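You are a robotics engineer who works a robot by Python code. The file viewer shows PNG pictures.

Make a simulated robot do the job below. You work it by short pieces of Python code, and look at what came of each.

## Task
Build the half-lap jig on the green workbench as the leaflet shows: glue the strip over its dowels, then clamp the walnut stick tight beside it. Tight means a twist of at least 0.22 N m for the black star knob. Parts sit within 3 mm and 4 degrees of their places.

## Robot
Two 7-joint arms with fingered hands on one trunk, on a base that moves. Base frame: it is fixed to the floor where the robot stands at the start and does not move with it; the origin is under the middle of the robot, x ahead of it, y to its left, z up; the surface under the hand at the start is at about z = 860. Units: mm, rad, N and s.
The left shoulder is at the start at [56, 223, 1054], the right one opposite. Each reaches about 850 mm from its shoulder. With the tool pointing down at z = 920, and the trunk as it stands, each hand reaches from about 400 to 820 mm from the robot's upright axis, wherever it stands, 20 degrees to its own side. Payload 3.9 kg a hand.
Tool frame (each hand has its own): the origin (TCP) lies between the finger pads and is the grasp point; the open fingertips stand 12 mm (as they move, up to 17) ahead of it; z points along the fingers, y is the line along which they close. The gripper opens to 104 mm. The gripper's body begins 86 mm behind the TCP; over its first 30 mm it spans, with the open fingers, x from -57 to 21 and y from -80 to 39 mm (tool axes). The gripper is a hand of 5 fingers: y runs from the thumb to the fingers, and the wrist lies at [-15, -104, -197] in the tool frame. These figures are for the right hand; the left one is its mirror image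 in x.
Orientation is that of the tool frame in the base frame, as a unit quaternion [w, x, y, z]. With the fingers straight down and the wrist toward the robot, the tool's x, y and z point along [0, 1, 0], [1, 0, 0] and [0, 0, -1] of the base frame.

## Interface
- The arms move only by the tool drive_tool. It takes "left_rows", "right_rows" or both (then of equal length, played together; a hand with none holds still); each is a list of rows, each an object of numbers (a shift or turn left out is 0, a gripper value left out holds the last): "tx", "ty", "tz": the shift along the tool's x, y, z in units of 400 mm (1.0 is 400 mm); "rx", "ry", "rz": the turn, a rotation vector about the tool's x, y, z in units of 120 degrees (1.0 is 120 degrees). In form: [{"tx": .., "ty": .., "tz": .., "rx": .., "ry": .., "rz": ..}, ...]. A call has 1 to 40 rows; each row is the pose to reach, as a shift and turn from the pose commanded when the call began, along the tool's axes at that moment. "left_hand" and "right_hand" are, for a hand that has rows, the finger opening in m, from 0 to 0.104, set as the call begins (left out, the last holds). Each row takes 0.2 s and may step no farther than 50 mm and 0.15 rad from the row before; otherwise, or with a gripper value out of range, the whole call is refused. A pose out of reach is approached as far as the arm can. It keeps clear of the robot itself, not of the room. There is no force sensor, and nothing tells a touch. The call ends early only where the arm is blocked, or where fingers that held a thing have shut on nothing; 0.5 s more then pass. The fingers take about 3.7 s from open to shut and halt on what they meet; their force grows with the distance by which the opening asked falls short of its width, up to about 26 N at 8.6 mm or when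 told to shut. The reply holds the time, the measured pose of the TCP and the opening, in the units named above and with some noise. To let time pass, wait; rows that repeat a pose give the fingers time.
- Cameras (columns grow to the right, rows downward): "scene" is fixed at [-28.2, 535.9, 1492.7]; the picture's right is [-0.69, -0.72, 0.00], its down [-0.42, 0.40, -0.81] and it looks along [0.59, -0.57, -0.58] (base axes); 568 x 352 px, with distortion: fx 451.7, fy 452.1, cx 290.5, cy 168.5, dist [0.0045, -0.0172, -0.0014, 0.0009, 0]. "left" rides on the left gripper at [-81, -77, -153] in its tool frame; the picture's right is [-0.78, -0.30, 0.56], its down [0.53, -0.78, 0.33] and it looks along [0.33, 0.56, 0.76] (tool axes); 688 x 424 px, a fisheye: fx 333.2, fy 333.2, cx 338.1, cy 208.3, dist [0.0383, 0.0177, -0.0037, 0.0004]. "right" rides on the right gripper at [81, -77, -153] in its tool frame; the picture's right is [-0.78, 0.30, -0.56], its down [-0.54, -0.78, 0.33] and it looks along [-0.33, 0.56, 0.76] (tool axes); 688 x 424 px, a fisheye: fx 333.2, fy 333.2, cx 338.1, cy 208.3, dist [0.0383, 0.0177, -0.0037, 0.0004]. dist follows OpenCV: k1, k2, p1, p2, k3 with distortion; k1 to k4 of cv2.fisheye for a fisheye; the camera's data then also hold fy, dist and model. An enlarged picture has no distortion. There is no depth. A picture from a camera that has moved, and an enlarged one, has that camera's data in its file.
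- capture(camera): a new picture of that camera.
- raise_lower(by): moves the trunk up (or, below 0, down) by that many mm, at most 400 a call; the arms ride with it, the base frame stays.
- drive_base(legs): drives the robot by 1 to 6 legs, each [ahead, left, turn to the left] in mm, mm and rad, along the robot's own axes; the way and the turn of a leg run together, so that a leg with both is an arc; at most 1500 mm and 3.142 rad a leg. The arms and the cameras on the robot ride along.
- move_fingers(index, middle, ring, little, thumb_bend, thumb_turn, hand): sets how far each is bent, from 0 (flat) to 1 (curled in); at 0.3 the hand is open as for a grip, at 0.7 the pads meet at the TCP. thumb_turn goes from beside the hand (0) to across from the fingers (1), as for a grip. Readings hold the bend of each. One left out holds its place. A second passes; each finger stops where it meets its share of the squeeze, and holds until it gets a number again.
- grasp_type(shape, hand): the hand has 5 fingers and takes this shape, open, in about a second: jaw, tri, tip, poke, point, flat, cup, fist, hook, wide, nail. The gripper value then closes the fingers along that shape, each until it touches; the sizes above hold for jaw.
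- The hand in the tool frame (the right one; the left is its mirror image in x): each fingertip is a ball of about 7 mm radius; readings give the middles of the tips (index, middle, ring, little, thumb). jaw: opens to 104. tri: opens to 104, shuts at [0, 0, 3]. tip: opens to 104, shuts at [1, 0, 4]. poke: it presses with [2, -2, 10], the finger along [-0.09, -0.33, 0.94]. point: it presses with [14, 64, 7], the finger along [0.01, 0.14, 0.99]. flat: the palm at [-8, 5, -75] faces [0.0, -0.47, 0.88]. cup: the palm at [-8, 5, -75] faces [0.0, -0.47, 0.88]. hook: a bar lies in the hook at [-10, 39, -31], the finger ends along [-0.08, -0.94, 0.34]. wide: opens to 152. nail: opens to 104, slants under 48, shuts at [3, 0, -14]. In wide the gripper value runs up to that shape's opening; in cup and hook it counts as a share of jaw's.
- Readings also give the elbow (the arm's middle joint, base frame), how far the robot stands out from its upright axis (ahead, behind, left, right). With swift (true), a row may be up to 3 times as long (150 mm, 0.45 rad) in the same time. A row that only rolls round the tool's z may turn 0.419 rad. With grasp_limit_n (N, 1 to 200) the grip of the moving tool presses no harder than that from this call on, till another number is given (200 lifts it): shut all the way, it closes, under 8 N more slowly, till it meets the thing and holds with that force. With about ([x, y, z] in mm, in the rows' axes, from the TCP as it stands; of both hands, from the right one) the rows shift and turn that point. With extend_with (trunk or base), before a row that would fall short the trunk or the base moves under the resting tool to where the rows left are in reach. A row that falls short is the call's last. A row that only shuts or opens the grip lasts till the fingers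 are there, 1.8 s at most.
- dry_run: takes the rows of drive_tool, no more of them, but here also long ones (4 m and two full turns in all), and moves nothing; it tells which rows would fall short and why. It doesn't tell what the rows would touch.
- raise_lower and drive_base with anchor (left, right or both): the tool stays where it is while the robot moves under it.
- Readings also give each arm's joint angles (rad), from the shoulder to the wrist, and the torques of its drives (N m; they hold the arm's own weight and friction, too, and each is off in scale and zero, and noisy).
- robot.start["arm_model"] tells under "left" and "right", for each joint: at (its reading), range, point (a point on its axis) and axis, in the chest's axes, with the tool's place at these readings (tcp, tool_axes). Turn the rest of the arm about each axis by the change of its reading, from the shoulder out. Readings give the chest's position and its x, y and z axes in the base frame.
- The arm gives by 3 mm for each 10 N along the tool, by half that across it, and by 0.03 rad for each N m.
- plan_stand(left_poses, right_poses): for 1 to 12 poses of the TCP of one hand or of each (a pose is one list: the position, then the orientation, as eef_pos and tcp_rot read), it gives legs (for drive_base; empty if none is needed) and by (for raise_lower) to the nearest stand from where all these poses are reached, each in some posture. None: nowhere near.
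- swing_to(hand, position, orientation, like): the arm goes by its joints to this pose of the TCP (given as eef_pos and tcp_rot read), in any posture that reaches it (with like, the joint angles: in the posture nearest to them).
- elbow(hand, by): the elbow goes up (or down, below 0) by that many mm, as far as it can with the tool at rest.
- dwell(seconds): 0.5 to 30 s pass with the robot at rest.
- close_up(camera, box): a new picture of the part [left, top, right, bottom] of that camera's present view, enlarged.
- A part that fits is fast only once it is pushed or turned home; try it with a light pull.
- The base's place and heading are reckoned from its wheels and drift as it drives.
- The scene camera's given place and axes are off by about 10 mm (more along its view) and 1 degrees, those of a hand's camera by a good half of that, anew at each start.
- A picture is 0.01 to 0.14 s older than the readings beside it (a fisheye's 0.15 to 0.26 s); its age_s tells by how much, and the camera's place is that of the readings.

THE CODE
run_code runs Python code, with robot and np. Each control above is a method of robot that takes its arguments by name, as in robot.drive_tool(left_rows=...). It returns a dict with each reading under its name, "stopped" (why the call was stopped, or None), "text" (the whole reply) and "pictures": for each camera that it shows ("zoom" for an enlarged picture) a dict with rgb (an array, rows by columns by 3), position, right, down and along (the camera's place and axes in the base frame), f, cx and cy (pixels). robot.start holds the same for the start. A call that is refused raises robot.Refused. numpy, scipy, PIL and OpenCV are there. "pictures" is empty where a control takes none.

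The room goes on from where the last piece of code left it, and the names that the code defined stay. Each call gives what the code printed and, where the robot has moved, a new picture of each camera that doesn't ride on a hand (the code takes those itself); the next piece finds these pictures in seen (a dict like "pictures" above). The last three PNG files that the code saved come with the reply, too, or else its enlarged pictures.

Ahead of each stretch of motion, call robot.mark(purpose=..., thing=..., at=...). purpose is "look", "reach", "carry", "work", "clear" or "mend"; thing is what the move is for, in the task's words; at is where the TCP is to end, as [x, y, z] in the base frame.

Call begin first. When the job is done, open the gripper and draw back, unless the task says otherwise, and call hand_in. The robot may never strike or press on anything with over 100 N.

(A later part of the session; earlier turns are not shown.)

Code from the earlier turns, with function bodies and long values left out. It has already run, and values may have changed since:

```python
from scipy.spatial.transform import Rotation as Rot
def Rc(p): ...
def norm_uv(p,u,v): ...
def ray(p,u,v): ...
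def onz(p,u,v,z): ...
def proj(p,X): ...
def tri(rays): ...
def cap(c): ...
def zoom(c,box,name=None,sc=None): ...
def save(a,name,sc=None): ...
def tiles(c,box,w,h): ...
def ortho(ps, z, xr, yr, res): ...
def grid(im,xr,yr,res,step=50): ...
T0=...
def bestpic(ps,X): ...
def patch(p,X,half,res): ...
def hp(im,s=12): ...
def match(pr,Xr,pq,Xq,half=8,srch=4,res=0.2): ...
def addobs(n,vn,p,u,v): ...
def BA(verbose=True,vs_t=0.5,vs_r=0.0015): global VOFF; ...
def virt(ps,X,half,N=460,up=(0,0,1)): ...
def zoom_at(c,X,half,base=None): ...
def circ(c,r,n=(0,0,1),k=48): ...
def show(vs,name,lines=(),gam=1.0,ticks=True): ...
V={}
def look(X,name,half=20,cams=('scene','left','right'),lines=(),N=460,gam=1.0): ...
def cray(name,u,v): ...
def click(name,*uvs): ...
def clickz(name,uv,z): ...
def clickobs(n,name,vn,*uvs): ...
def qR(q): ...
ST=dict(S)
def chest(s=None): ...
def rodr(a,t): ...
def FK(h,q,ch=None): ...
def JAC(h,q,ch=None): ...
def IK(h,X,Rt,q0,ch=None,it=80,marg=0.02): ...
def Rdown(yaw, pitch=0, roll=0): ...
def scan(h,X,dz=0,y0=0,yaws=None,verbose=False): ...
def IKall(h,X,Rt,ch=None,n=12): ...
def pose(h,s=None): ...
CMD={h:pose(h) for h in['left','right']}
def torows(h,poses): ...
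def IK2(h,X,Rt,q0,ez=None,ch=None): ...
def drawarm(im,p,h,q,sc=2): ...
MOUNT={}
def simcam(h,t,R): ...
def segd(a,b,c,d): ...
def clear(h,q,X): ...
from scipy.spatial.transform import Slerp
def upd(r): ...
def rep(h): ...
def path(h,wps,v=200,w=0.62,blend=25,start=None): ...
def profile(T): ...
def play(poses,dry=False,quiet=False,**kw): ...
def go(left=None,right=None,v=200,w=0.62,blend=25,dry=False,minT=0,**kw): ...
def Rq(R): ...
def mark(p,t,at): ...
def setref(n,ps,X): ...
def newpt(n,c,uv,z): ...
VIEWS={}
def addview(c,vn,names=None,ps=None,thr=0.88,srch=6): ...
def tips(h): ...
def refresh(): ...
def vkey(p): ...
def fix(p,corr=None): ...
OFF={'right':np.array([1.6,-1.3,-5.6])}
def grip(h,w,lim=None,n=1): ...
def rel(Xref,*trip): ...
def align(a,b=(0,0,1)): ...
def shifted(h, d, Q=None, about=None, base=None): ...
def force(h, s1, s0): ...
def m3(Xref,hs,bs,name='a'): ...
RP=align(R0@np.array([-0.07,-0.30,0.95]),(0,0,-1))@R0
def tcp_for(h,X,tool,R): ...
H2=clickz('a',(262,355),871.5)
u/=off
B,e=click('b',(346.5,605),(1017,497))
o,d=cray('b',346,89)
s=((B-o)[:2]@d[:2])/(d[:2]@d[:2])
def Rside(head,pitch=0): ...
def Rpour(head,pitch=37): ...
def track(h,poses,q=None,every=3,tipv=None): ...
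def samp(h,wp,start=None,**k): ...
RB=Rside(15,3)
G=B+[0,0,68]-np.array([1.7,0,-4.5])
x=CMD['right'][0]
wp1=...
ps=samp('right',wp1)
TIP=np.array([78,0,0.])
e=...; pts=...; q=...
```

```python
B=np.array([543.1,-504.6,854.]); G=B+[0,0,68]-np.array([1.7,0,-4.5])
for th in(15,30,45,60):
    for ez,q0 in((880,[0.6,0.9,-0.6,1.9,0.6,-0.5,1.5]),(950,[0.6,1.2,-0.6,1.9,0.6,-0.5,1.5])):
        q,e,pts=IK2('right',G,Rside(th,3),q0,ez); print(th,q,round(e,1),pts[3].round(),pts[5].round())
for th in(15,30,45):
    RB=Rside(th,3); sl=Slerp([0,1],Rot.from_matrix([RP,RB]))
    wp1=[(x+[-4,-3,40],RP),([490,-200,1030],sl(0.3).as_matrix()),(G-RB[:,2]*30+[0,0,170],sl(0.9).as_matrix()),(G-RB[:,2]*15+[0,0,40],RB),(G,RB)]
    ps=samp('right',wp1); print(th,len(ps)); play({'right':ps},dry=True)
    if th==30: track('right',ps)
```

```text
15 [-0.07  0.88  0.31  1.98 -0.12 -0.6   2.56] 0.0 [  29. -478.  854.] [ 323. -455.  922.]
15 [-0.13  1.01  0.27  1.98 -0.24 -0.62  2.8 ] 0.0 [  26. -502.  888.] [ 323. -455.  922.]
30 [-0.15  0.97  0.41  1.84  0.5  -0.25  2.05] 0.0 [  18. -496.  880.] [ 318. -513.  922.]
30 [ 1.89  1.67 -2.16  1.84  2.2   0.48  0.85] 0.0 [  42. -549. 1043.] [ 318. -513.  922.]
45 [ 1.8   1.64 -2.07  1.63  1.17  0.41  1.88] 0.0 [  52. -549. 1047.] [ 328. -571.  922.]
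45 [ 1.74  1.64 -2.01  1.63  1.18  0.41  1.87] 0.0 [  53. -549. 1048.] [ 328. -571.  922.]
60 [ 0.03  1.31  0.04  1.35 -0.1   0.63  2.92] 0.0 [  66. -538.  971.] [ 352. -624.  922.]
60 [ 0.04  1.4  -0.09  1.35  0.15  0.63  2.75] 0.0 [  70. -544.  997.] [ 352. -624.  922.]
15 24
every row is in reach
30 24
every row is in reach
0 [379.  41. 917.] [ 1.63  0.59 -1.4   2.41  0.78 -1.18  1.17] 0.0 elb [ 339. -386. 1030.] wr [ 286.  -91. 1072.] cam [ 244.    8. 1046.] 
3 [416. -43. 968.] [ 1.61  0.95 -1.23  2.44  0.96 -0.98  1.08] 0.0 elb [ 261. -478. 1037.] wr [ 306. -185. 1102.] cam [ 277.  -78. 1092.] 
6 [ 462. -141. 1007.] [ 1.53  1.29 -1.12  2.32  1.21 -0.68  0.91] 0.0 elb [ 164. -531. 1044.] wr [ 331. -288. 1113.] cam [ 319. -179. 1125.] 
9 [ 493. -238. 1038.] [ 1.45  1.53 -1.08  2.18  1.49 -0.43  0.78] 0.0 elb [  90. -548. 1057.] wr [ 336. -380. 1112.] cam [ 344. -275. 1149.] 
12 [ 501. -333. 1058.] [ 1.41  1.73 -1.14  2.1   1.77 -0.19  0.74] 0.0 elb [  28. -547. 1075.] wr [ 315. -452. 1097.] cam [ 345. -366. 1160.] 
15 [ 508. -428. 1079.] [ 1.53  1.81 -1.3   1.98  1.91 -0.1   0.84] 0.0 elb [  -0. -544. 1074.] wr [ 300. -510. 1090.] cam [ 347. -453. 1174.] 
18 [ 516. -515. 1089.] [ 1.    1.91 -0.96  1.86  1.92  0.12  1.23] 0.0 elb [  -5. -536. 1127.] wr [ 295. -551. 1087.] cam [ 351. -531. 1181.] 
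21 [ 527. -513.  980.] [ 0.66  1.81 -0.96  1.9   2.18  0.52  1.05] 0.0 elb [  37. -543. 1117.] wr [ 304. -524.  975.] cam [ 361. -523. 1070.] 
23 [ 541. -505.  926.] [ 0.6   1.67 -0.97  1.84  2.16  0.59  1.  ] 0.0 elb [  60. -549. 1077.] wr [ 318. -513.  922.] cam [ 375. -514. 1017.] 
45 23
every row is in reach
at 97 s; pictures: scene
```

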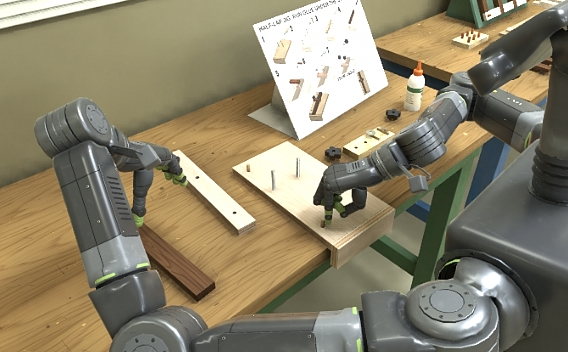

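```python
H2=clickz('a',(227,319),871.5); print(H2)
RB=Rside(30,3); sl=Slerp([0,1],Rot.from_matrix([RP,RB]))
mark('reach','glue bottle',G)
wp1=[(x+[-5,-3,12],RP),(x+[-4,-5,45],RP),([490,-200,1030],sl(0.3).as_matrix()),(G-RB[:,2]*30+[0,0,170],sl(0.9).as_matrix())]
go(right=wp1,blend=15)
upd(robot.grasp_type(shape='jaw',hand='right')); print(ST['right_fingertips'])
go(right=[(G-RB[:,2]*12+[0,0,20],RB)],v=170); print(ST['right_fingertips'])
look(B+[0,0,75],'a',90,cams=('scene','right'),N=680,lines=[circ(B+[0,0,z],22) for z in(0,68)]+[x+[1.7,0,-4.5] for x in tips('right')]);
```

```text
[388.2   47.73 871.5 ]
t=102.0 right [ 516.3 -519.5 1097.5] err [ 0.85  0.08 -0.57] [-0.06  0.35  0.28] open 0.0 q [ 1.12  1.89 -1.    1.85  1.85  0.03  1.27] elbow [-8.4, -539.7, 1113.0]
[[5.3, 57.3, 3.1], [-11.1, 52.3, 4.7], [-27.8, 54.4, 2.6], [-43.1, 47.7, -14.8], [-0.3, -57.1, 3.0]]
t=105.6 right [ 530.7 -510.1  946.6] err [-0.32  0.49 -0.53] [ 0.14 -0.02  0.02] open 95.3 q [ 0.72  1.74 -1.05  1.89  2.19  0.56  1.  ] elbow [44.2, -549.0, 1095.0]
[[5.6, 59.1, 2.1], [-10.3, 59.1, 4.0], [-27.6, 60.3, -0.1], [-42.7, 56.9, -19.2], [-0.1, -60.2, 2.6]]
at 108 s; pictures: scene, a.png
```

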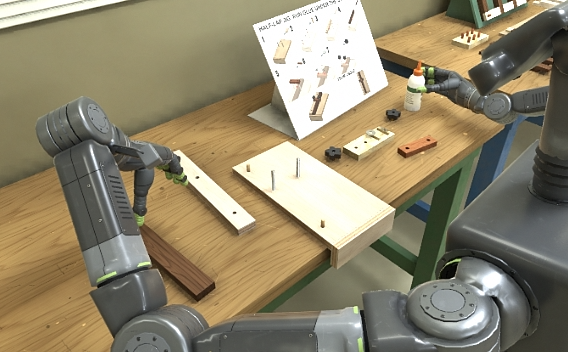

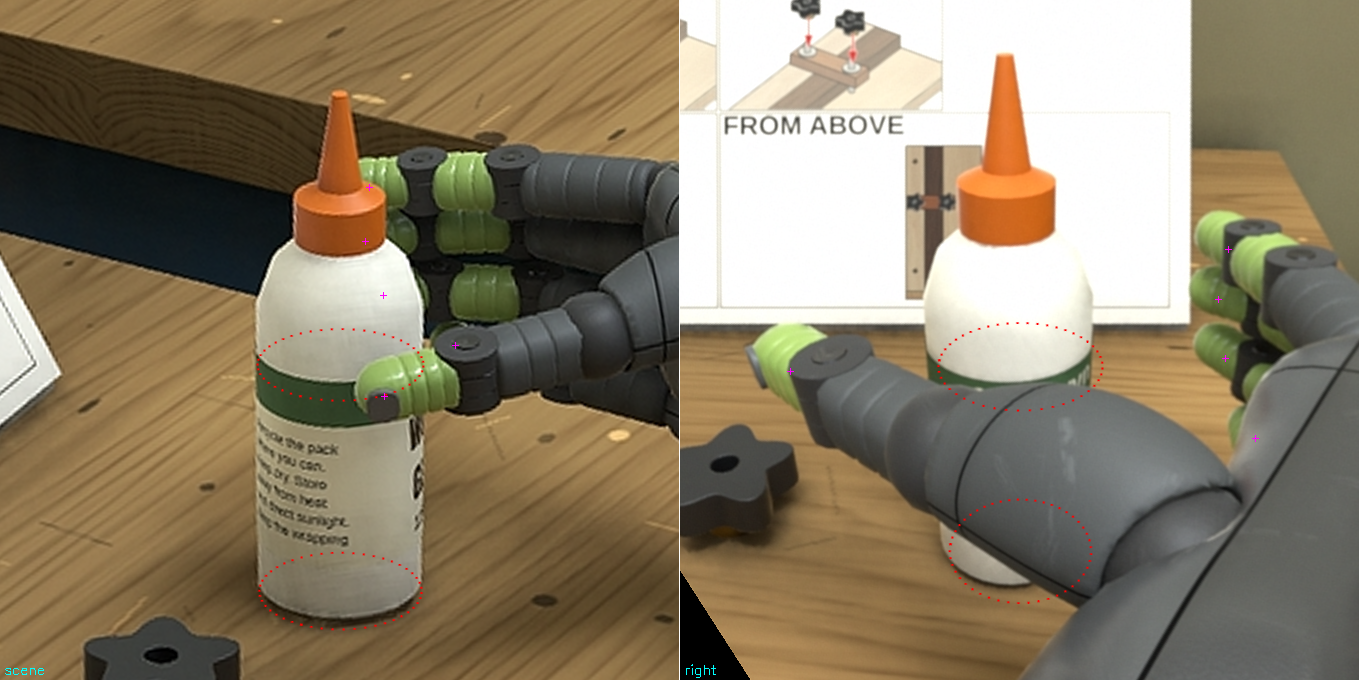

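```python
NT=np.array([543.3,-504.5,999.7]); hs=[(339,93),(1005,55)]; t,R=pose('right')
a=m3(NT,hs,[(368,181),(1224,238)]); b=m3(NT,hs,[(385,383),(785,355)]); print(a-tips('right')[0],b-tips('right')[4])
p=cap('right'); o,d=cray('a',943,215); u,v=proj(p,o+300*d); z=zoom('right',[u-35,v-35,u+35,v+35]); save(virt(z,o+300*d,50,800)['rgb'],'b')
o,d=cray('a',780,-120); u,v=proj(p,o+300*d); print(u,v); z=zoom('right',[u-110,max(v-110,0),u+110,v+110]); save(virt(z,o+300*d,140,1100)['rgb'],'c')
```

```text
[ 22.13 -57.5  -51.29] [0.03 0.03]
[-37.89  45.37 -55.47] [0.17 0.17]
[ 3.09 -1.91 -3.57] [ 2.58 -2.46 -2.25]
153.1356190738218 262.2473402238534
at 111 s; pictures: b.png, c.png
```

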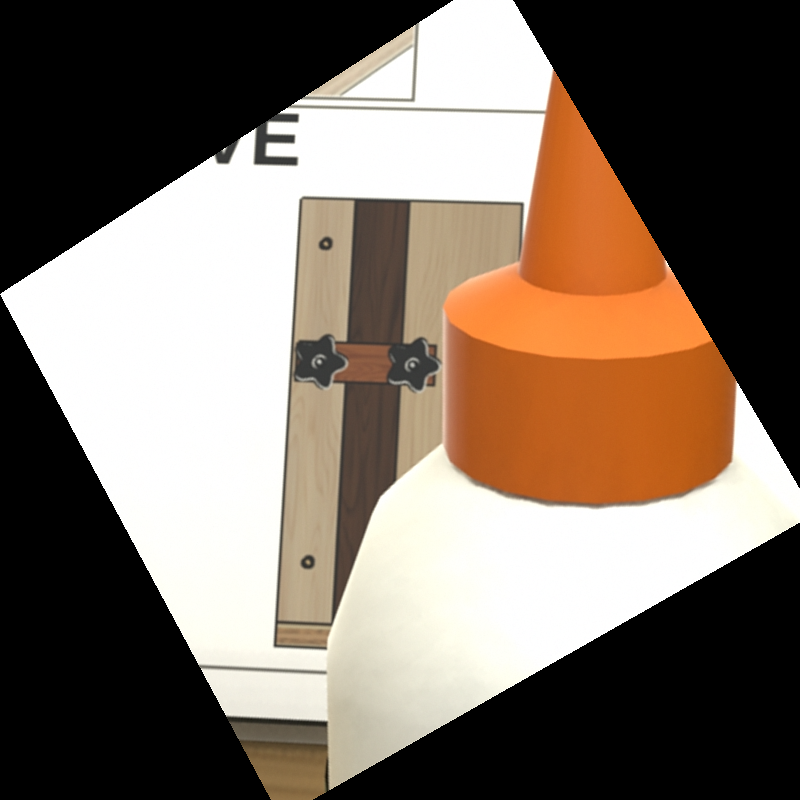

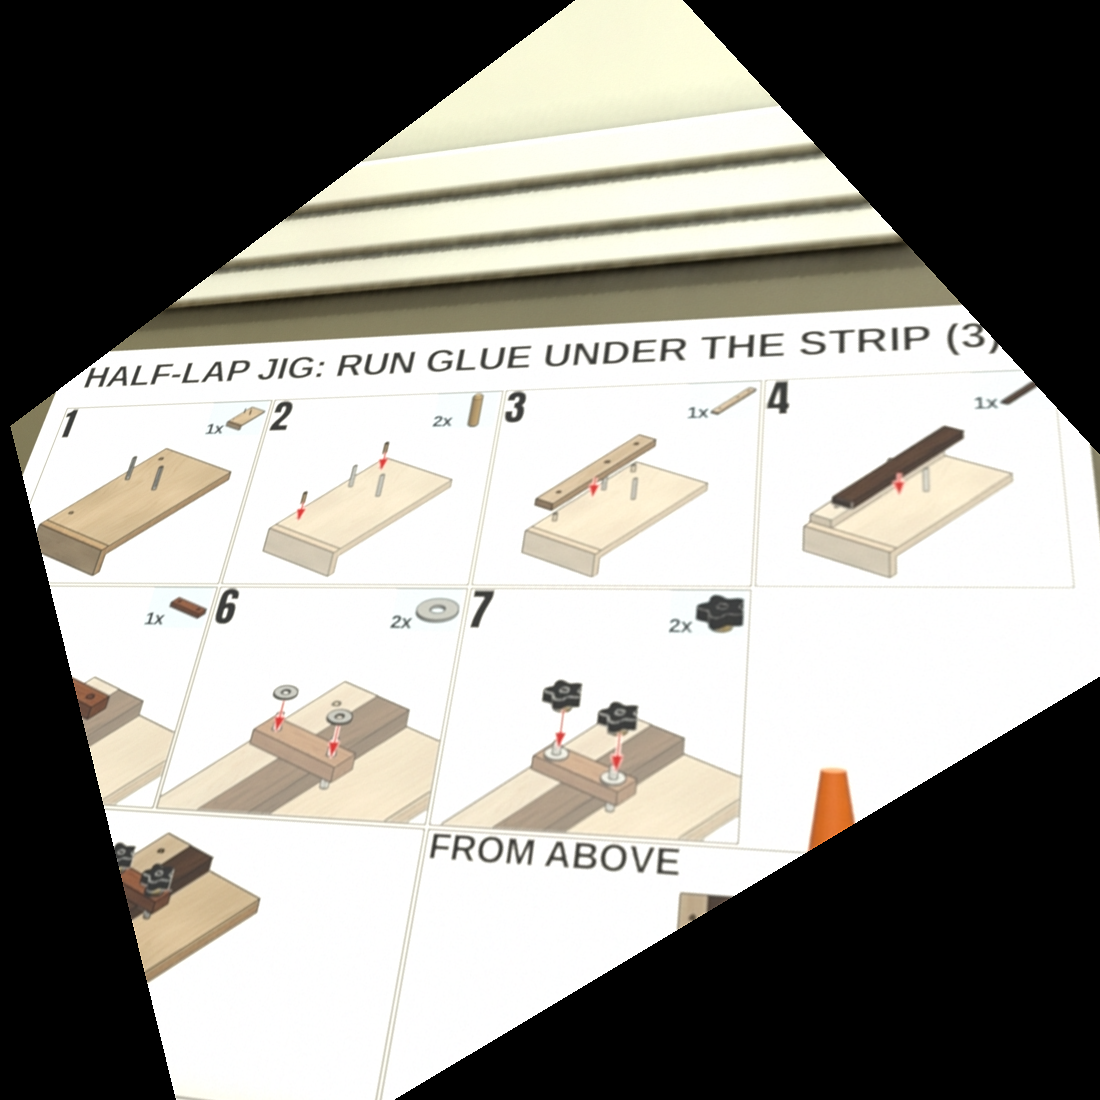

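```python
OFF['right']=np.array([2.8,-2.2,-3.0]); G=np.array([539.6,-503.2,926.])
go(right=[(G,RB)],v=60,minT=0.8,right_hand=0.064)
grip('right',0,8)
look(B+[0,0,75],'a',90,cams=('scene','right'),N=680,lines=[circ(B+[0,0,z],22) for z in(0,68)]+[x+OFF['right'] for x in tips('right')]+[NT]);
```

```text
t=114.5 right [ 541.3 -503.4  926.9] err [ 1.7 -0.2  0.9] [ 0.14 -0.02  0.02] open 62.8 q [ 0.7   1.68 -1.06  1.86  2.19  0.58  0.96] elbow [54.9, -553.0, 1075.3]
t=116.4 right [ 541.3 -503.3  926.7] err [ 1.7 -0.1  0.7] [ 0.14 -0.02  0.02] open 39.3 q [ 0.7   1.68 -1.06  1.86  2.19  0.59  0.96] elbow [60.6, -551.8, 1076.2]
[[6.3, 24.5, 3.7], [-11.4, 26.3, 4.3], [-27.9, 25.6, 1.6], [-43.1, 23.1, -11.8], [0.7, -27.7, 3.7]] [0.56, 0.56, 0.56, 0.6, 0.55, 1.0]
at 116 s; pictures: scene, a.png
```

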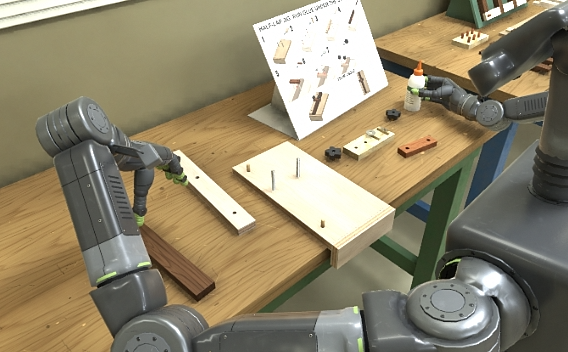

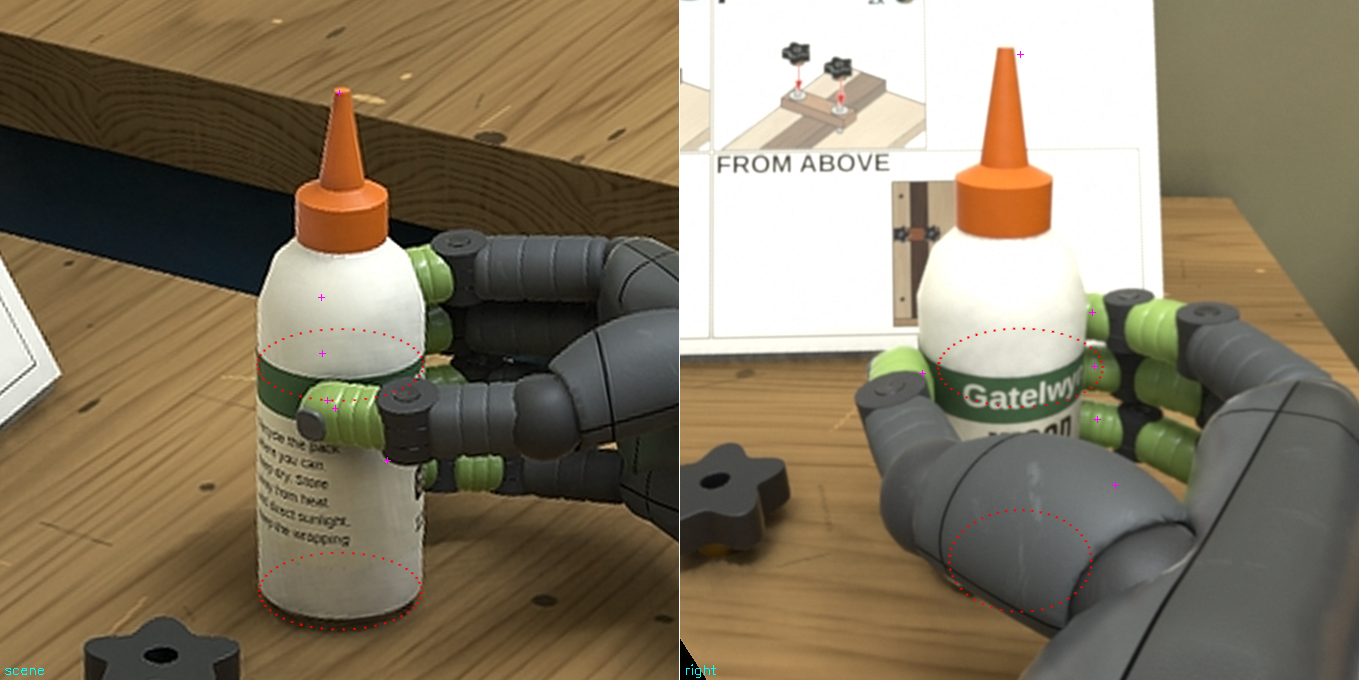

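```python
def Rb(head,pitch,roll): return Rot.from_euler('ZYX',[head,pitch,-roll],degrees=True).as_matrix()@Rside(0)
def multi(Xs,name,half=14,cam='scene',lines=(),N=340,gam=1):
    b=cap(cam); V[name]=[virt(zoom_at(cam,X,half,b),X,half,N) for X in Xs]; show(V[name],name,lines,gam)
multi([[628,31,880],[388,48,880],[538,37,923.7],[534,-32,923.7]],'b')
def noz(P,R): return (np.array(P,float)-OFF['right']-R@TIP,R)
P0=np.array([410,47,871.5])
wpc=[(G+[0,0,70],RB),(np.array([560,-330,1050]),Rb(30,18,12)),noz(P0+[45,-70,175],Rb(32,33,55)),noz(P0+[0,0,95],Rb(35,37,88))]
ps=samp('right',wpc,blend=40); print(len(ps)); play({'right':ps},dry=True); q=track('right',ps,tipv=TIP)
wpd=[noz(P0+[0,0,50],Rb(35,37,135)),noz(P0+[0,0,12],Rb(35,37,180))]
ps2=samp('right',wpd,start=ps[-1]); q=track('right',ps2,q,tipv=TIP)
play({'right':ps[::2]+[ps[-1]]+ps2[::2]+[ps2[-1],noz([360,50,877],Rb(35,37,180)),noz([650,35,877],Rb(35,37,180))]},dry=True);
```

```text
19
right hand would fall short: row 7, 8, 9, 10, 11, 12, 13, 14, 15, 16, 17, 18, 19 (row 7: joint 2, 5 at its end (1 is at the shoulder); short by 11.0 mm and 0.017 rad; another posture of the arm reaches the last pose; with extend_with the robot looks for a place from which the rows are in reach)
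0 [ 540. -503.  948.] [ 0.7   1.71 -1.02  1.87  2.22  0.55  0.95] 0.0 elb [  51. -548. 1086.] wr [ 316. -512.  943.] cam [ 374. -513. 1038.] (array([ 543., -501., 1026.]), np.float64(1.0))
3 [ 547. -436. 1017.] [ 0.3   1.88 -0.47  2.09  2.72  0.61  0.52] 0.0 elb [  62. -536. 1148.] wr [ 324. -448. 1024.] cam [ 386. -437. 1116.] (array([ 555., -425., 1094.]), np.float64(0.99))
6 [ 554. -324. 1046.] [-0.14  2.55 -0.2   2.27  2.84  0.93  0.85] 6.6 elb [ 156. -408. 1307.] wr [ 332. -348. 1068.] cam [ 400. -308. 1154.] (array([ 566., -297., 1118.]), np.float64(0.92))
9 [ 515. -214. 1032.] [-0.26  2.55  0.02  2.47  2.84  1.2   0.42] 14.3 elb [ 187. -404. 1295.] wr [ 298. -276. 1044.] cam [ 351. -192. 1124.] (array([ 516., -165., 1092.]), np.float64(0.77))
12 [ 473. -107. 1014.] [-0.57  2.55  0.41  2.49  2.84  1.36 -0.1 ] 35.0 elb [ 255. -398. 1248.] wr [ 293. -204. 1019.] cam [ 300.  -84. 1089.] (array([ 462.,  -41., 1055.]), np.float64(0.53))
15 [458. -51. 989.] [-0.85  2.5   0.74  2.49  2.84  1.34 -0.65] 19.3 elb [ 294. -407. 1186.] wr [ 284. -162. 1008.] cam [ 275.  -51. 1040.] (array([ 428.,   18., 1009.]), np.float64(0.26))
18 [451. -16. 967.] [-0.93  2.51  0.81  2.49  2.78  1.23 -0.92] 2.7 elb [ 306. -403. 1169.] wr [ 279. -152. 1002.] cam [ 266.  -41. 1002.] (array([407.,  49., 970.]), np.float64(0.03))
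0 [452. -12. 967.] [-0.91  2.51  0.8   2.49  2.75  1.19 -0.95] 0.0 elb [ 303. -403. 1174.] wr [ 282. -154. 1003.] cam [268. -44. 997.] (array([406.,  51., 965.]), np.float64(-0.03))
3 [459.   5. 968.] [-0.82  2.51  0.74  2.39  2.58  0.88 -1.05] 0.0 elb [ 291. -404. 1195.] wr [ 317. -161. 1015.] cam [282. -62. 979.] (array([403.,  53., 944.]), np.float64(-0.31))
6 [465.  23. 968.] [-0.77  2.53  0.75  2.27  2.39  0.57 -1.11] 0.0 elb [ 287. -398. 1209.] wr [ 353. -158. 1036.] cam [306. -80. 971.] (array([406.,  50., 925.]), np.float64(-0.56))
9 [457.  47. 960.] [-0.83  2.55  0.9   2.19  2.37  0.26 -1.36] 0.0 elb [ 297. -392. 1200.] wr [ 371. -136. 1055.] cam [324. -87. 967.] (array([403.,  49., 903.]), np.float64(-0.73))
12 [447.  72. 950.] [-1.06  2.55  1.24  2.1   1.44 -0.23 -0.76] 0.0 elb [ 323. -389. 1148.] wr [ 383. -101. 1076.] cam [345. -85. 973.] (array([406.,  49., 888.]), np.float64(-0.8))
13 [446.  76. 949.] [-1.13  2.55  1.34  2.09  1.51 -0.33 -0.89] 0.3 elb [ 329. -389. 1129.] wr [ 384.  -95. 1079.] cam [348. -84. 975.] (array([407.,  49., 886.]), np.float64(-0.8))
right hand would fall short: row 4, 5, 6, 7, 8, 9, 10, 11, 18, 19, 21 (row 4: joint 2, 5 at its end (1 is at the shoulder); short by 11.0 mm and 0.017 rad; another posture of the arm reaches the last pose; with extend_with the robot looks for a place from which the rows are in reach)
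at 116 s; pictures: scene, b.png
```

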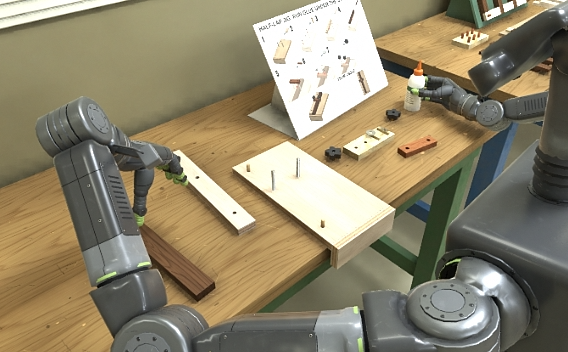

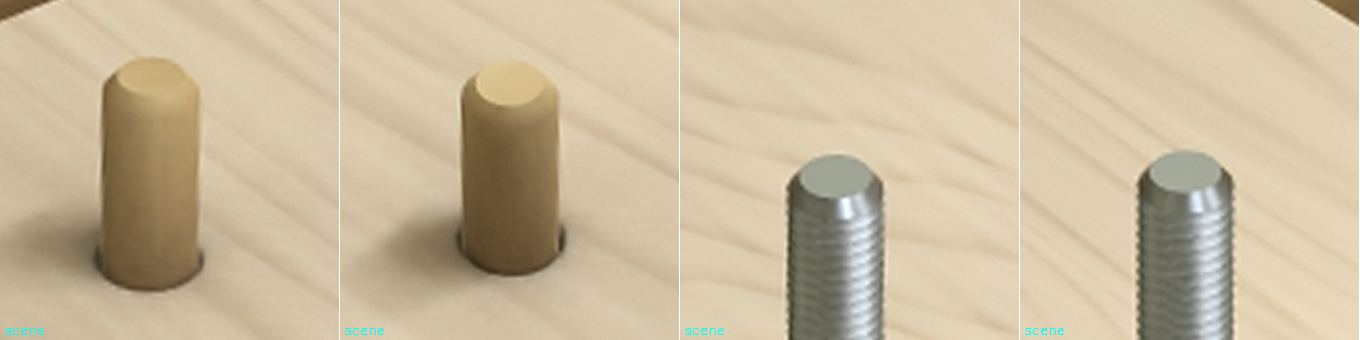

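```python
H1=clickz('b',(150,260),871.6);H2=clickz('b',(511,240),871.5);T1=clickz('b',(836,176),923.7);T2=clickz('b',(1186,172),923.7);print(H1,H2,T1,T2,np.linalg.norm(H1-H2),np.linalg.norm(T1-T2))
P0=np.array([640,31,871.5])
q0=track('right',samp('right',[(G+[0,0,100],RB)]),every=9)
for Pn,Rn in[(P0+[-10,-20,150],Rb(32,30,60)),(P0+[0,0,110],Rb(32,35,80))]:
  for g in([1.7,0.6,-1.5,1.7,1.5,-0.4,0.8],[1.7,0.6,-1.5,1.7,2.5,0.4,-0.3],[1.9,0.6,-1.9,1.7,2.0,0.4,0.3]):
    X,R=noz(Pn,Rn); q1,e,pts=IK2('right',X,R,g,1080); print(q1,round(e,1),pts[3].round())
    if e<1:
        for s in np.linspace(0,1,7):
            x_,R_,pts,_=FK('right',q0+(q1-q0)*s); print('   ',x_.round(),R_[:,0],pts[3].round())
```

```text
[628.11  33.01 871.6 ] [388.27  47.55 871.5 ] [538.16  38.41 923.7 ] [534.04 -31.57 923.7 ] 240.28913980577914 70.09387526403982
0 [ 540. -503.  944.] [ 0.7   1.7  -1.03  1.87  2.21  0.55  0.96] 0.0 elb [  52. -548. 1084.] wr [ 316. -512.  940.] cam [ 374. -513. 1035.] 
3 [ 540. -503. 1026.] [ 0.56  1.87 -0.75  1.93  2.42  0.46  0.91] 0.0 elb [  38. -538. 1138.] wr [ 316. -512. 1021.] cam [ 374. -513. 1116.] 
[ 1.81  0.67 -1.84  1.92 -0.22 -1.02  2.32] 0.0 [ 325. -410. 1072.]
    [ 540. -503. 1026.] [0.05 0.03 1.  ] [  38. -538. 1138.]
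    [ 544. -405.  961.] [0.14 0.03 0.99] [  57. -549. 1076.]
    [ 545. -303.  900.] [0.23 0.17 0.96] [ 100. -545. 1028.]
    [ 553. -220.  854.] [0.24 0.41 0.88] [ 158. -528. 1001.]
    [ 581. -164.  841.] [0.14 0.65 0.74] [ 222. -499. 1000.]
    [ 625. -117.  885.] [-0.02  0.81  0.59] [ 281. -459. 1025.]
    [646. -54. 991.] [-0.25  0.87  0.43] [ 325. -410. 1072.]
[ 1.66  0.69 -1.68  1.91  2.85  0.99 -0.91] 7.0 [ 320. -415. 1035.]
[ 1.66  0.69 -1.68  1.91  2.85  0.99 -0.91] 7.0 [ 320. -415. 1035.]
[ 1.82  0.64 -1.86  1.75 -0.33 -0.69  2.14] 0.0 [ 329. -403. 1073.]
    [ 540. -503. 1026.] [0.05 0.03 1.  ] [  38. -538. 1138.]
    [ 550. -420.  968.] [0.08 0.07 0.99] [  58. -549. 1075.]
    [ 561. -324.  911.] [0.11 0.22 0.97] [ 102. -545. 1026.]
    [ 577. -236.  868.] [0.06 0.45 0.89] [ 162. -527.  999.]
    [ 606. -167.  853.] [-0.07  0.68  0.72] [ 227. -496.  999.]
    [ 647. -108.  887.] [-0.26  0.85  0.46] [ 286. -454. 1025.]
    [671. -36. 973.] [-0.44  0.89  0.14] [ 329. -403. 1073.]
[ 1.89  0.62 -1.96  1.75  2.79  0.72 -0.9 ] 0.0 [ 331. -398. 1092.]
    [ 540. -503. 1026.] [0.05 0.03 1.  ] [  38. -538. 1138.]
    [ 561. -483.  978.] [0.04 0.09 1.  ] [  58. -549. 1074.]
    [ 599. -419.  943.] [0.03 0.19 0.98] [ 104. -545. 1025.]
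    [ 638. -325.  930.] [-0.01  0.36  0.93] [ 166. -526. 1000.]
    [ 664. -218.  936.] [-0.12  0.58  0.81] [ 233. -493. 1005.]
    [ 673. -116.  953.] [-0.28  0.78  0.55] [ 291. -450. 1037.]
    [671. -36. 973.] [-0.44  0.89  0.14] [ 331. -398. 1092.]
[ 1.89  0.62 -1.96  1.75  2.79  0.72 -0.9 ] 0.0 [ 331. -398. 1092.]
    [ 540. -503. 1026.] [0.05 0.03 1.  ] [  38. -538. 1138.]
    [ 561. -483.  978.] [0.04 0.09 1.  ] [  58. -549. 1074.]
    [ 599. -419.  943.] [0.03 0.19 0.98] [ 104. -545. 1025.]
    [ 638. -325.  930.] [-0.01  0.36  0.93] [ 166. -526. 1000.]
    [ 664. -218.  936.] [-0.12  0.58  0.81] [ 233. -493. 1005.]
    [ 673. -116.  953.] [-0.28  0.78  0.55] [ 291. -450. 1037.]
    [671. -36. 973.] [-0.44  0.89  0.14] [ 331. -398. 1092.]
at 116 s; pictures: none, as the robot has not moved
```

```python
end=[noz(P0+[-25,-110,165],Rb(35,30,50)),noz(P0+[0,0,100],Rb(32,35,85))]
cands={}
for k,(lift,X,R) in enumerate([(35,[590,-420,975],Rb(55,10,5)),(35,[580,-460,970],Rb(65,15,5)),(50,[590,-400,1000],Rb(50,28,10)),(35,[590,-470,965],Rb(45,25,0)),(35,[590,-420,970],Rb(45,8,25))]):
    wp=[(G+[0,0,lift],RB),(np.array(X,float),R)]+end; ps=samp('right',wp,blend=30); cands[k]=wp; print(k,len(ps)); play({'right':ps},dry=True)
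    q=track('right',ps,every=7,tipv=TIP)
```

```text
0 18
every row is in reach
0 [ 540. -503.  947.] [ 0.7   1.71 -1.02  1.87  2.22  0.55  0.95] 0.0 elb [  51. -548. 1085.] wr [ 316. -512.  943.] cam [ 374. -512. 1038.] (array([ 543., -501., 1025.]), np.float64(1.0))
7 [ 604. -315.  983.] [ 0.6   1.21 -0.39  1.91  0.6  -0.31  1.76] 0.0 elb [ 126. -525.  953.] wr [ 402. -410. 1000.] cam [ 445. -348. 1082.] (array([ 598., -279., 1052.]), np.float64(0.89))
14 [651. -87. 982.] [ 0.99  0.61 -0.75  1.9   0.06 -0.68  1.19] 0.0 elb [ 270. -397.  880.] wr [ 452. -189. 1003.] cam [ 468.  -83. 1034.] (array([ 624.,  -19., 1008.]), np.float64(0.33))
17 [675. -35. 969.] [ 1.15  0.55 -0.94  1.72  0.1  -0.51  0.99] 0.0 elb [ 303. -378.  906.] wr [ 490. -157.  996.] cam [ 489.  -47. 1001.] (array([637.,  33., 974.]), np.float64(0.07))
1 21
every row is in reach
0 [ 540. -503.  947.] [ 0.7   1.71 -1.02  1.87  2.22  0.55  0.95] 0.0 elb [  51. -548. 1085.] wr [ 316. -512.  942.] cam [ 374. -512. 1037.] (array([ 543., -501., 1025.]), np.float64(1.0))
7 [ 586. -421.  973.] [ 1.15  1.47 -1.09  1.53 -0.18  0.39  2.9 ] 0.0 elb [ 104. -545. 1036.] wr [ 405. -549. 1003.] cam [ 450. -491. 1085.] (array([ 585., -394., 1046.]), np.float64(0.94))
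14 [ 624. -158.  994.] [ 1.27  0.97 -1.14  2.05 -0.04 -0.8   1.97] 0.0 elb [ 239. -482.  975.] wr [ 416. -239. 1017.] cam [ 451. -149. 1071.] (array([ 610.,  -96., 1040.]), np.float64(0.59))
20 [675. -35. 969.] [ 1.35  0.64 -1.23  1.72 -0.11 -0.51  1.41] 0.0 elb [ 313. -401.  959.] wr [ 490. -157.  996.] cam [ 489.  -47. 1001.] (array([637.,  33., 974.]), np.float64(0.07))
2 19
every row is in reach
0 [ 540. -503.  947.] [ 0.7   1.71 -1.02  1.87  2.22  0.55  0.95] 0.0 elb [  51. -548. 1085.] wr [ 316. -512.  943.] cam [ 374. -513. 1038.] (array([ 543., -501., 1025.]), np.float64(1.0))
7 [ 596. -354.  999.] [-0.24  2.22 -0.07  1.9   2.26  0.41  0.87] 0.0 elb [ 151. -484. 1229.] wr [ 395. -433. 1056.] cam [ 454. -368. 1123.] (array([ 604., -312., 1065.]), np.float64(0.84))
14 [ 640. -109.  988.] [-0.88  2.5   0.7   1.96  2.81  0.95 -0.31] 0.0 elb [ 297. -407. 1180.] wr [ 438. -201. 1008.] cam [ 461. -100. 1048.] (array([ 619.,  -42., 1021.]), np.float64(0.42))
18 [675. -35. 969.] [-1.13  2.55  1.01  1.73  2.66  0.67 -0.73] 6.8 elb [ 329. -391. 1123.] wr [ 488. -164. 1000.] cam [ 489.  -47. 1001.] (array([637.,  33., 974.]), np.float64(0.07))
3 19
every row is in reach
0 [ 540. -503.  947.] [ 0.7   1.71 -1.02  1.87  2.22  0.55  0.95] 0.0 elb [  51. -548. 1085.] wr [ 316. -512.  943.] cam [ 374. -512. 1038.] (array([ 543., -501., 1025.]), np.float64(1.0))
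7 [ 602. -359.  975.] [-0.34  2.28 -0.08  1.93  2.45  0.58  0.79] 0.0 elb [ 176. -471. 1233.] wr [ 393. -419. 1028.] cam [ 457. -361. 1097.] (array([ 613., -319., 1042.]), np.float64(0.85))
14 [ 640. -110.  988.] [-0.88  2.5   0.7   1.96  2.81  0.95 -0.31] 0.0 elb [ 296. -408. 1180.] wr [ 437. -202. 1008.] cam [ 461. -101. 1049.] (array([ 619.,  -43., 1022.]), np.float64(0.43))
18 [675. -35. 969.] [-1.13  2.55  1.01  1.73  2.66  0.67 -0.73] 6.8 elb [ 329. -391. 1123.] wr [ 488. -164. 1000.] cam [ 489.  -47. 1001.] (array([637.,  33., 974.]), np.float64(0.07))
4 19
every row is in reach
0 [ 540. -503.  947.] [ 0.7   1.71 -1.02  1.87  2.22  0.55  0.95] 0.0 elb [  51. -548. 1085.] wr [ 316. -512.  942.] cam [ 374. -512. 1037.] (array([ 543., -501., 1025.]), np.float64(1.0))
7 [ 600. -343.  977.] [ 0.88  1.38 -0.92  1.88  2.17  0.34  0.19] 0.0 elb [ 116. -540. 1007.] wr [ 393. -426.  962.] cam [ 425. -362. 1046.] (array([ 584., -302., 1042.]), np.float64(0.83))
14 [ 641. -107.  988.] [ 2.14  0.73 -2.26  1.95  2.82  0.9  -0.49] 0.0 elb [ 295. -429. 1145.] wr [ 439. -200. 1008.] cam [ 462.  -99. 1047.] (array([ 619.,  -40., 1020.]), np.float64(0.42))
18 [675. -35. 969.] [ 1.87  0.63 -1.95  1.72  2.7   0.64 -0.91] 0.0 elb [ 331. -399. 1087.] wr [ 490. -157.  996.] cam [ 489.  -47. 1001.] (array([637.,  33., 974.]), np.float64(0.07))
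at 116 s; pictures: scene
```

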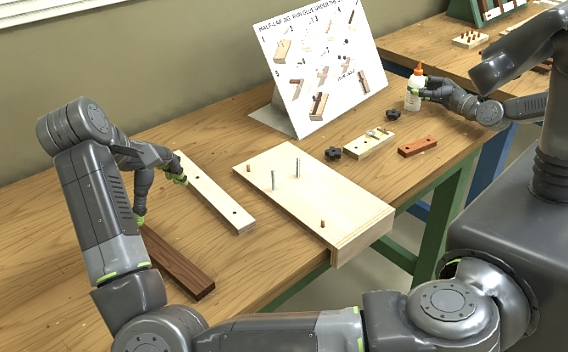

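```python
p1=dict(cap('right')); p1['raw']=VIEWS['right1'][1]; p1=fix(p1); ps_=cap('scene')
LT,e=tri([ray(p1,580,62.5),ray(ps_,252.5,25)]); print('leaflet top left',LT,e)
LB=onz(ps_,298.5,139.5,854); LR=onz(ps_,388.5,85.5,854); print(LB,LR)
def leafd(X):
    a=LR-LB;b=LT-LB; s=np.clip((X-LB)@a/(a@a),0,1); t=np.clip((X-LB)@b/(b@b),0,1); return np.linalg.norm(X-LB-s*a-t*b)
BPTS=[([-60,0,0],26),([-50,30,-10],14),([10,45,-25],14),([-50,45,-40],14),([0,30,8],10),([78,0,0],3)]
wp=[(G+[0,0,38],RB),(np.array([580,-440,972.]),Rb(58,12,5)),(np.array([585,-110,1000.]),Rb(38,28,48)),noz(P0+[0,0,100],Rb(32,35,85))]
ps=samp('right',wp,blend=40); print(len(ps),[int(min(leafd(t+R@np.array(a))-r for a,r in BPTS)) for t,R in ps]); r=play({'right':ps},dry=True)
mark('carry','glue bottle',wp[-1][0])
if 'every row' in r['text']:
    go(right=wp[:2]+[(np.array([582,-330,981.]),Rb(51,17,19))],v=130,blend=25); print(ST['right_fingertips'])
    t,R=pose('right'); look(t+OFF['right'],'a',95,cams=('scene','right'),N=600,lines=[circ(t+OFF['right']+R@[z,-1,1],22,R[:,0]) for z in(-68,0)]+[t+OFF['right']+R@TIP]);
```

```text
leaflet top left [ 801.45 -146.38 1119.68] [0.20618834734818903, 0.20618834734781957]
[ 657.73 -160.01  854.  ] [ 674.58 -577.71  854.  ]
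20 [112, 113, 105, 97, 89, 84, 81, 80, 79, 78, 78, 78, 78, 77, 67, 51, 38, 33, 37, 42]
every row is in reach
t=119.4 right [ 582.8 -328.5  982.4] err [0.8 1.5 1.4] [ 0.15  0.09 -0.04] open 39.1 q [ 0.53  1.36 -0.41  1.95  0.23 -0.19  2.27] elbow [97.7, -543.6, 990.9]
[[6.3, 24.5, 3.7], [-11.4, 26.3, 4.3], [-27.1, 26.9, 0.4], [-43.1, 23.1, -11.8], [0.1, -27.1, 2.7]]
at 119 s; pictures: scene, a.png
```

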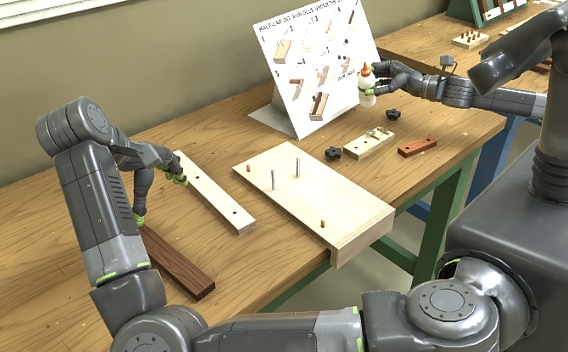

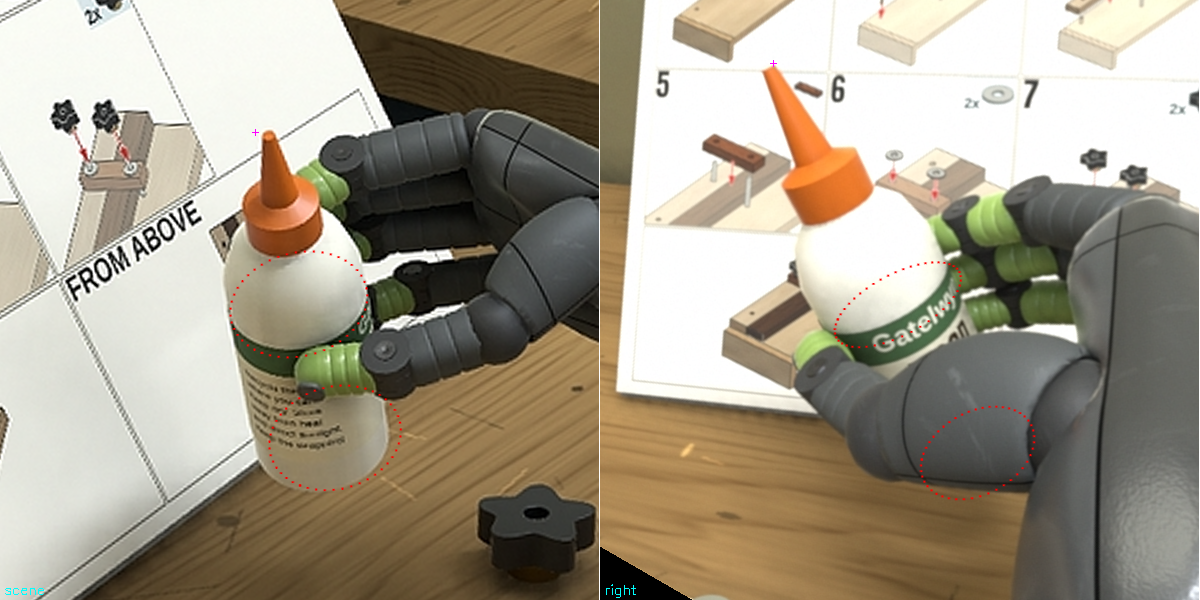

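```python
wp=[(np.array([585,-150,1015.]),Rb(38,30,45)),(np.array([610,-70,1005.]),Rb(35,33,65)),noz(P0+[0,0,105],Rb(32,36,85))]
ps=samp('right',wp,blend=40); track('right',ps,every=2); r=play({'right':ps},dry=True)
go(right=wp[:1],v=160)
```

```text
0 [ 582. -309.  985.] [ 0.53  1.31 -0.39  1.99  0.29 -0.27  2.13] 0.0 elb [ 108. -535.  977.] wr [ 381. -405.  999.] cam [ 422. -343. 1080.] 
2 [ 584. -231. 1000.] [ 0.74  1.1  -0.5   2.14  0.27 -0.62  1.83] 0.0 elb [ 158. -508.  934.] wr [ 380. -321. 1020.] cam [ 418. -244. 1090.] 
4 [ 587. -155. 1012.] [ 0.92  0.85 -0.64  2.2   0.16 -0.93  1.6 ] 0.0 elb [ 224. -460.  904.] wr [ 380. -237. 1037.] cam [ 416. -149. 1094.] 
6 [ 603.  -93. 1008.] [ 1.02  0.71 -0.78  2.11  0.07 -0.89  1.4 ] 0.0 elb [ 263. -423.  898.] wr [ 402. -189. 1031.] cam [ 424.  -88. 1071.] 
8 [640. -54. 991.] [ 1.12  0.63 -0.91  1.92  0.06 -0.71  1.21] 0.0 elb [ 290. -401.  908.] wr [ 447. -165. 1016.] cam [ 456.  -57. 1037.] 
10 [675. -35. 974.] [ 1.22  0.58 -1.02  1.73  0.1  -0.53  1.07] 0.0 elb [ 309. -387.  925.] wr [ 490. -157. 1005.] cam [ 489.  -46. 1009.] 
every row is in reach
t=121.8 right [ 585.8 -151.7 1015.8] err [ 0.8 -1.7  0.8] [0.04 0.2  0.07] open 39.1 q [ 1.08  0.93 -0.83  2.21  0.12 -0.94  1.75] elbow [230.7, -474.7, 938.2]
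at 122 s; pictures: scene
```

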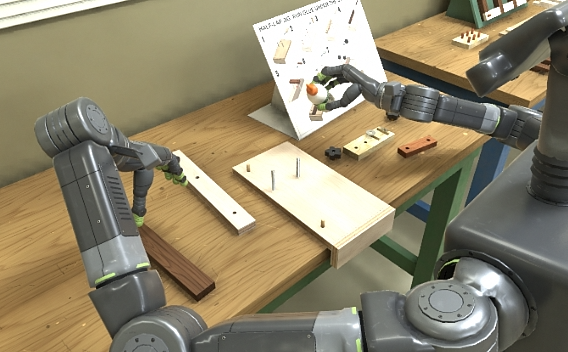

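```python
OFF['right']=np.array([0.5,-2,-5.5])
go(right=[wp[1],noz(P0+[0,0,100],Rb(32,36,85))],v=160,blend=40); print(ST['right_fingertips'])
t,R=pose('right'); N=t+OFF['right']+R@TIP
look(N,'a',70,lines=[N]);
```

```text
t=123.7 right [676.5 -33.4 971.2] err [-0.79  1.61 -0.3 ] [ 0.08 -0.19  0.17] open 39.2 q [ 1.31  0.62 -1.16  1.72 -0.   -0.52  1.27] elbow [313.3, -397.2, 948.6]
[[6.3, 24.5, 3.7], [-11.7, 25.5, 3.8], [-28.1, 25.7, 0.4], [-43.1, 23.1, -11.8], [0.1, -28.0, 2.9]]
at 124 s; pictures: scene, a.png
```

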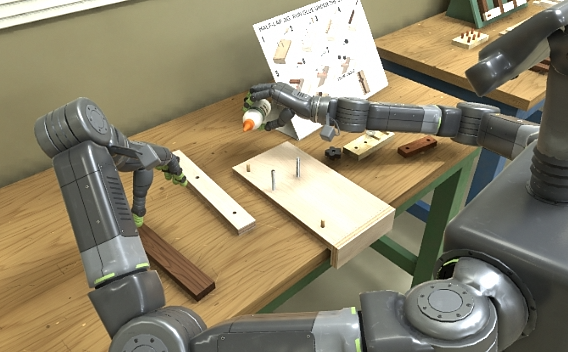

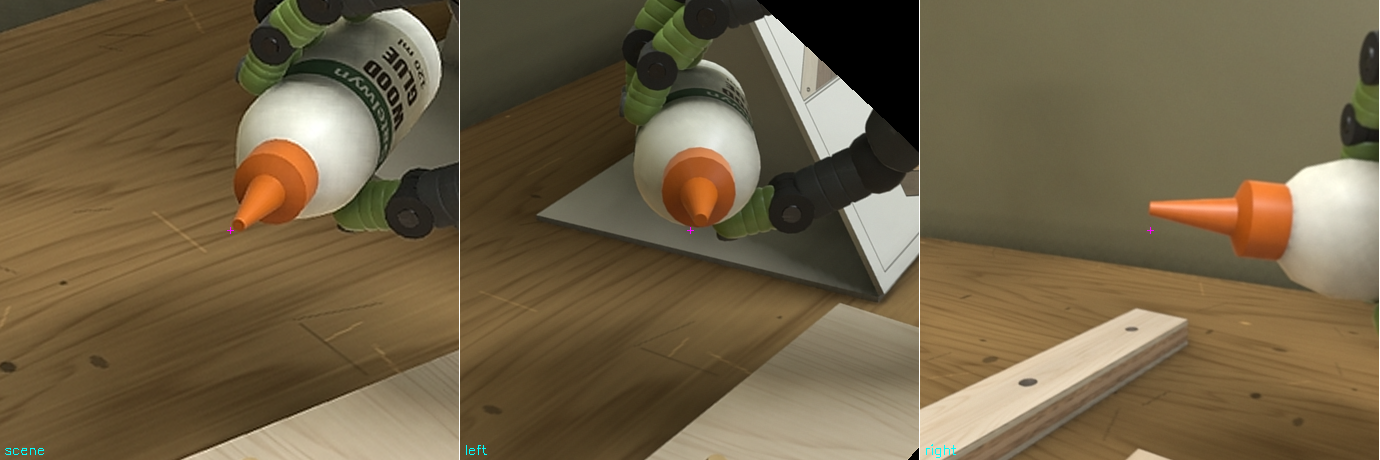

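```python
N2,e=click('a',(238,227),(702,220),(1150,208)); print(N2,e); TIP=R.T@(N2-OFF['right']-t); print(TIP)
ub=(H1-H2)*[1,1,0]; ub/=np.linalg.norm(ub); vb=np.array([-ub[1],ub[0],0])
P0=H1+ub*19+vb*2
wp=[noz(P0+[0,0,60],Rb(32,37,135)),noz(P0+[0,0,14],Rb(32,37,180))]
ps=samp('right',wp); track('right',ps,every=4,tipv=TIP)
r=play({'right':ps+[noz(H2-ub*28+vb*8+[0,0,5],Rb(35,37,180))]},dry=True)
if 'every row' in r['text']:
    mark('work','glue',wp[-1][0]); go(right=wp); print(ST['right_fingertips'])
    t,R=pose('right'); N=t+OFF['right']+R@TIP
    look(N,'a',45,lines=[N,H1,P0]);
```

```text
[635.22  32.   976.1 ] [1.887820283203906, 0.7901396254330497, 2.667783756694299]
[79.75  1.84 -5.69]
0 [680. -32. 972.] [ 1.34  0.62 -1.19  1.69  0.02 -0.46  1.22] 0.0 elb [ 316. -397.  957.] wr [ 499. -160. 1003.] cam [ 494.  -49. 1003.] (array([635.,  34., 978.]), np.float64(0.02))
4 [697.  -9. 975.] [ 1.65  0.6  -1.55  1.46  0.17 -0.04  0.98] 0.0 elb [ 339. -388. 1034.] wr [ 550. -171. 1023.] cam [519. -72. 984.] (array([638.,  39., 952.]), np.float64(-0.35))
8 [706.  17. 973.] [ 1.85  0.45 -1.81  1.21 -0.03  0.34  1.01] 0.0 elb [ 359. -347. 1088.] wr [ 596. -161. 1051.] cam [551. -92. 976.] (array([644.,  36., 926.]), np.float64(-0.64))
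12 [696.  50. 957.] [ 1.85  0.32 -1.75  1.03 -0.44  0.64  1.02] 0.0 elb [ 373. -304. 1090.] wr [ 617. -124. 1073.] cam [576. -95. 974.] (array([644.,  36., 898.]), np.float64(-0.79))
14 [692.  62. 951.] [ 1.83  0.26 -1.68  0.97 -0.62  0.76  1.01] 0.0 elb [ 378. -286. 1085.] wr [ 622. -105. 1082.] cam [586. -93. 978.] (array([647.,  36., 891.]), np.float64(-0.8))
every row is in reach
t=127.0 right [695.   61.7 950.5] err [ 2.76 -0.44 -0.86] [-0.18  0.03  0.1 ] open 39.2 q [ 1.97  0.22 -1.99  0.96 -0.21  0.7   0.81] elbow [370.2, -275.3, 1121.5]
[[6.3, 24.5, 3.7], [-11.7, 25.5, 3.8], [-27.0, 26.4, 1.1], [-43.1, 23.1, -11.8], [0.6, -27.6, 3.2]]
at 127 s; pictures: scene, a.png
```

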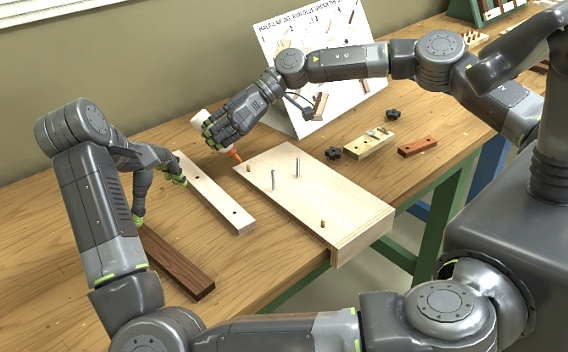

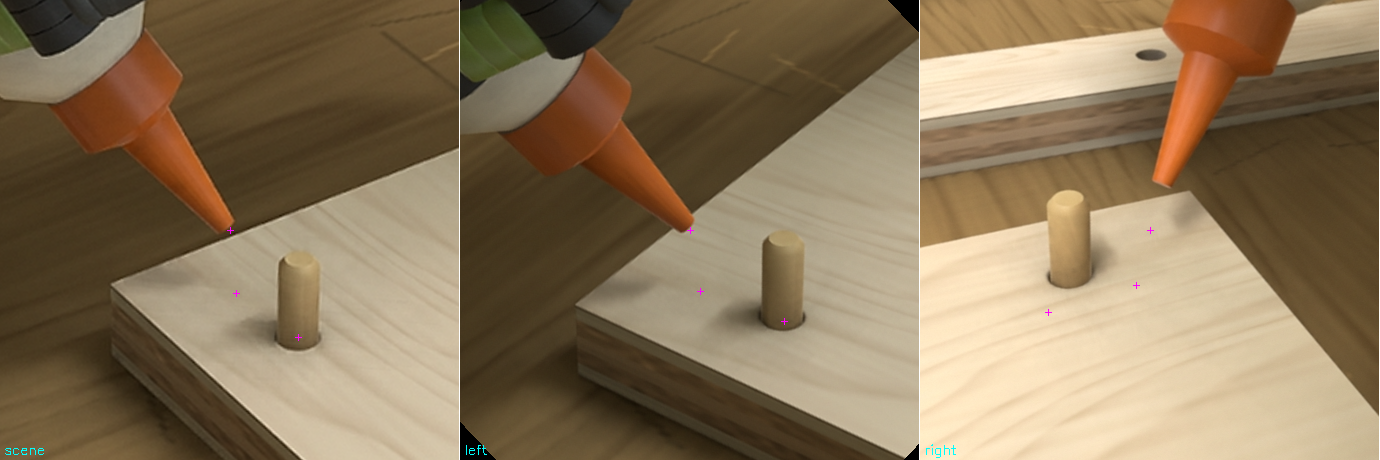

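```python
N2=m3(H1,[(298,336),(783,316),(1070,276)],[(227,228),(687,227),(1162,183)])
RG=CMD['right'][1]; NOFF=CMD['right'][0]-N2   # command minus seen nozzle
def bp(s,w,z): return H2+ub*s+vb*w+[0,0,z]
go(right=[(bp(259,3,5.5)+NOFF,RG)],v=30,quiet=True)
go(right=[(bp(251,8,5.5)+NOFF,RG)],v=15,right_hand=0,grasp_limit_n=15); print(ST['right_fingertips'])
grip('right',0,8)
look(bp(252,5,5),'a',35,lines=[bp(251,8,5.5),H1]);
```

```text
[20.69  2.13 14.82] [0.37 0.35 0.19]
t=129.6 right [682.6  67.5 943.3] err [-0.12  0.15  1.36] [-0.15  0.09 -0.02] open 36.2 q [ 1.97  0.24 -1.99  1.04 -0.21  0.64  0.82] elbow [372.5, -282.6, 1123.8]
[[6.3, 24.5, 3.7], [-10.5, 24.9, 4.0], [-27.0, 25.2, -0.3], [-43.4, 20.8, -11.9], [1.1, -27.5, 2.7]]
t=130.3 right [682.7  67.4 943.3] err [-0.02  0.05  1.36] [-0.15  0.09 -0.02] open 36.3 q [ 1.97  0.24 -1.99  1.04 -0.21  0.64  0.82] elbow [371.6, -284.1, 1122.6]
[[6.3, 24.5, 3.7], [-10.5, 24.9, 4.0], [-28.8, 25.8, -0.4], [-43.4, 20.8, -11.9], [1.1, -27.5, 2.7]] [0.56, 0.56, 0.56, 0.61, 0.55, 1.0]
at 130 s; pictures: scene, a.png
```

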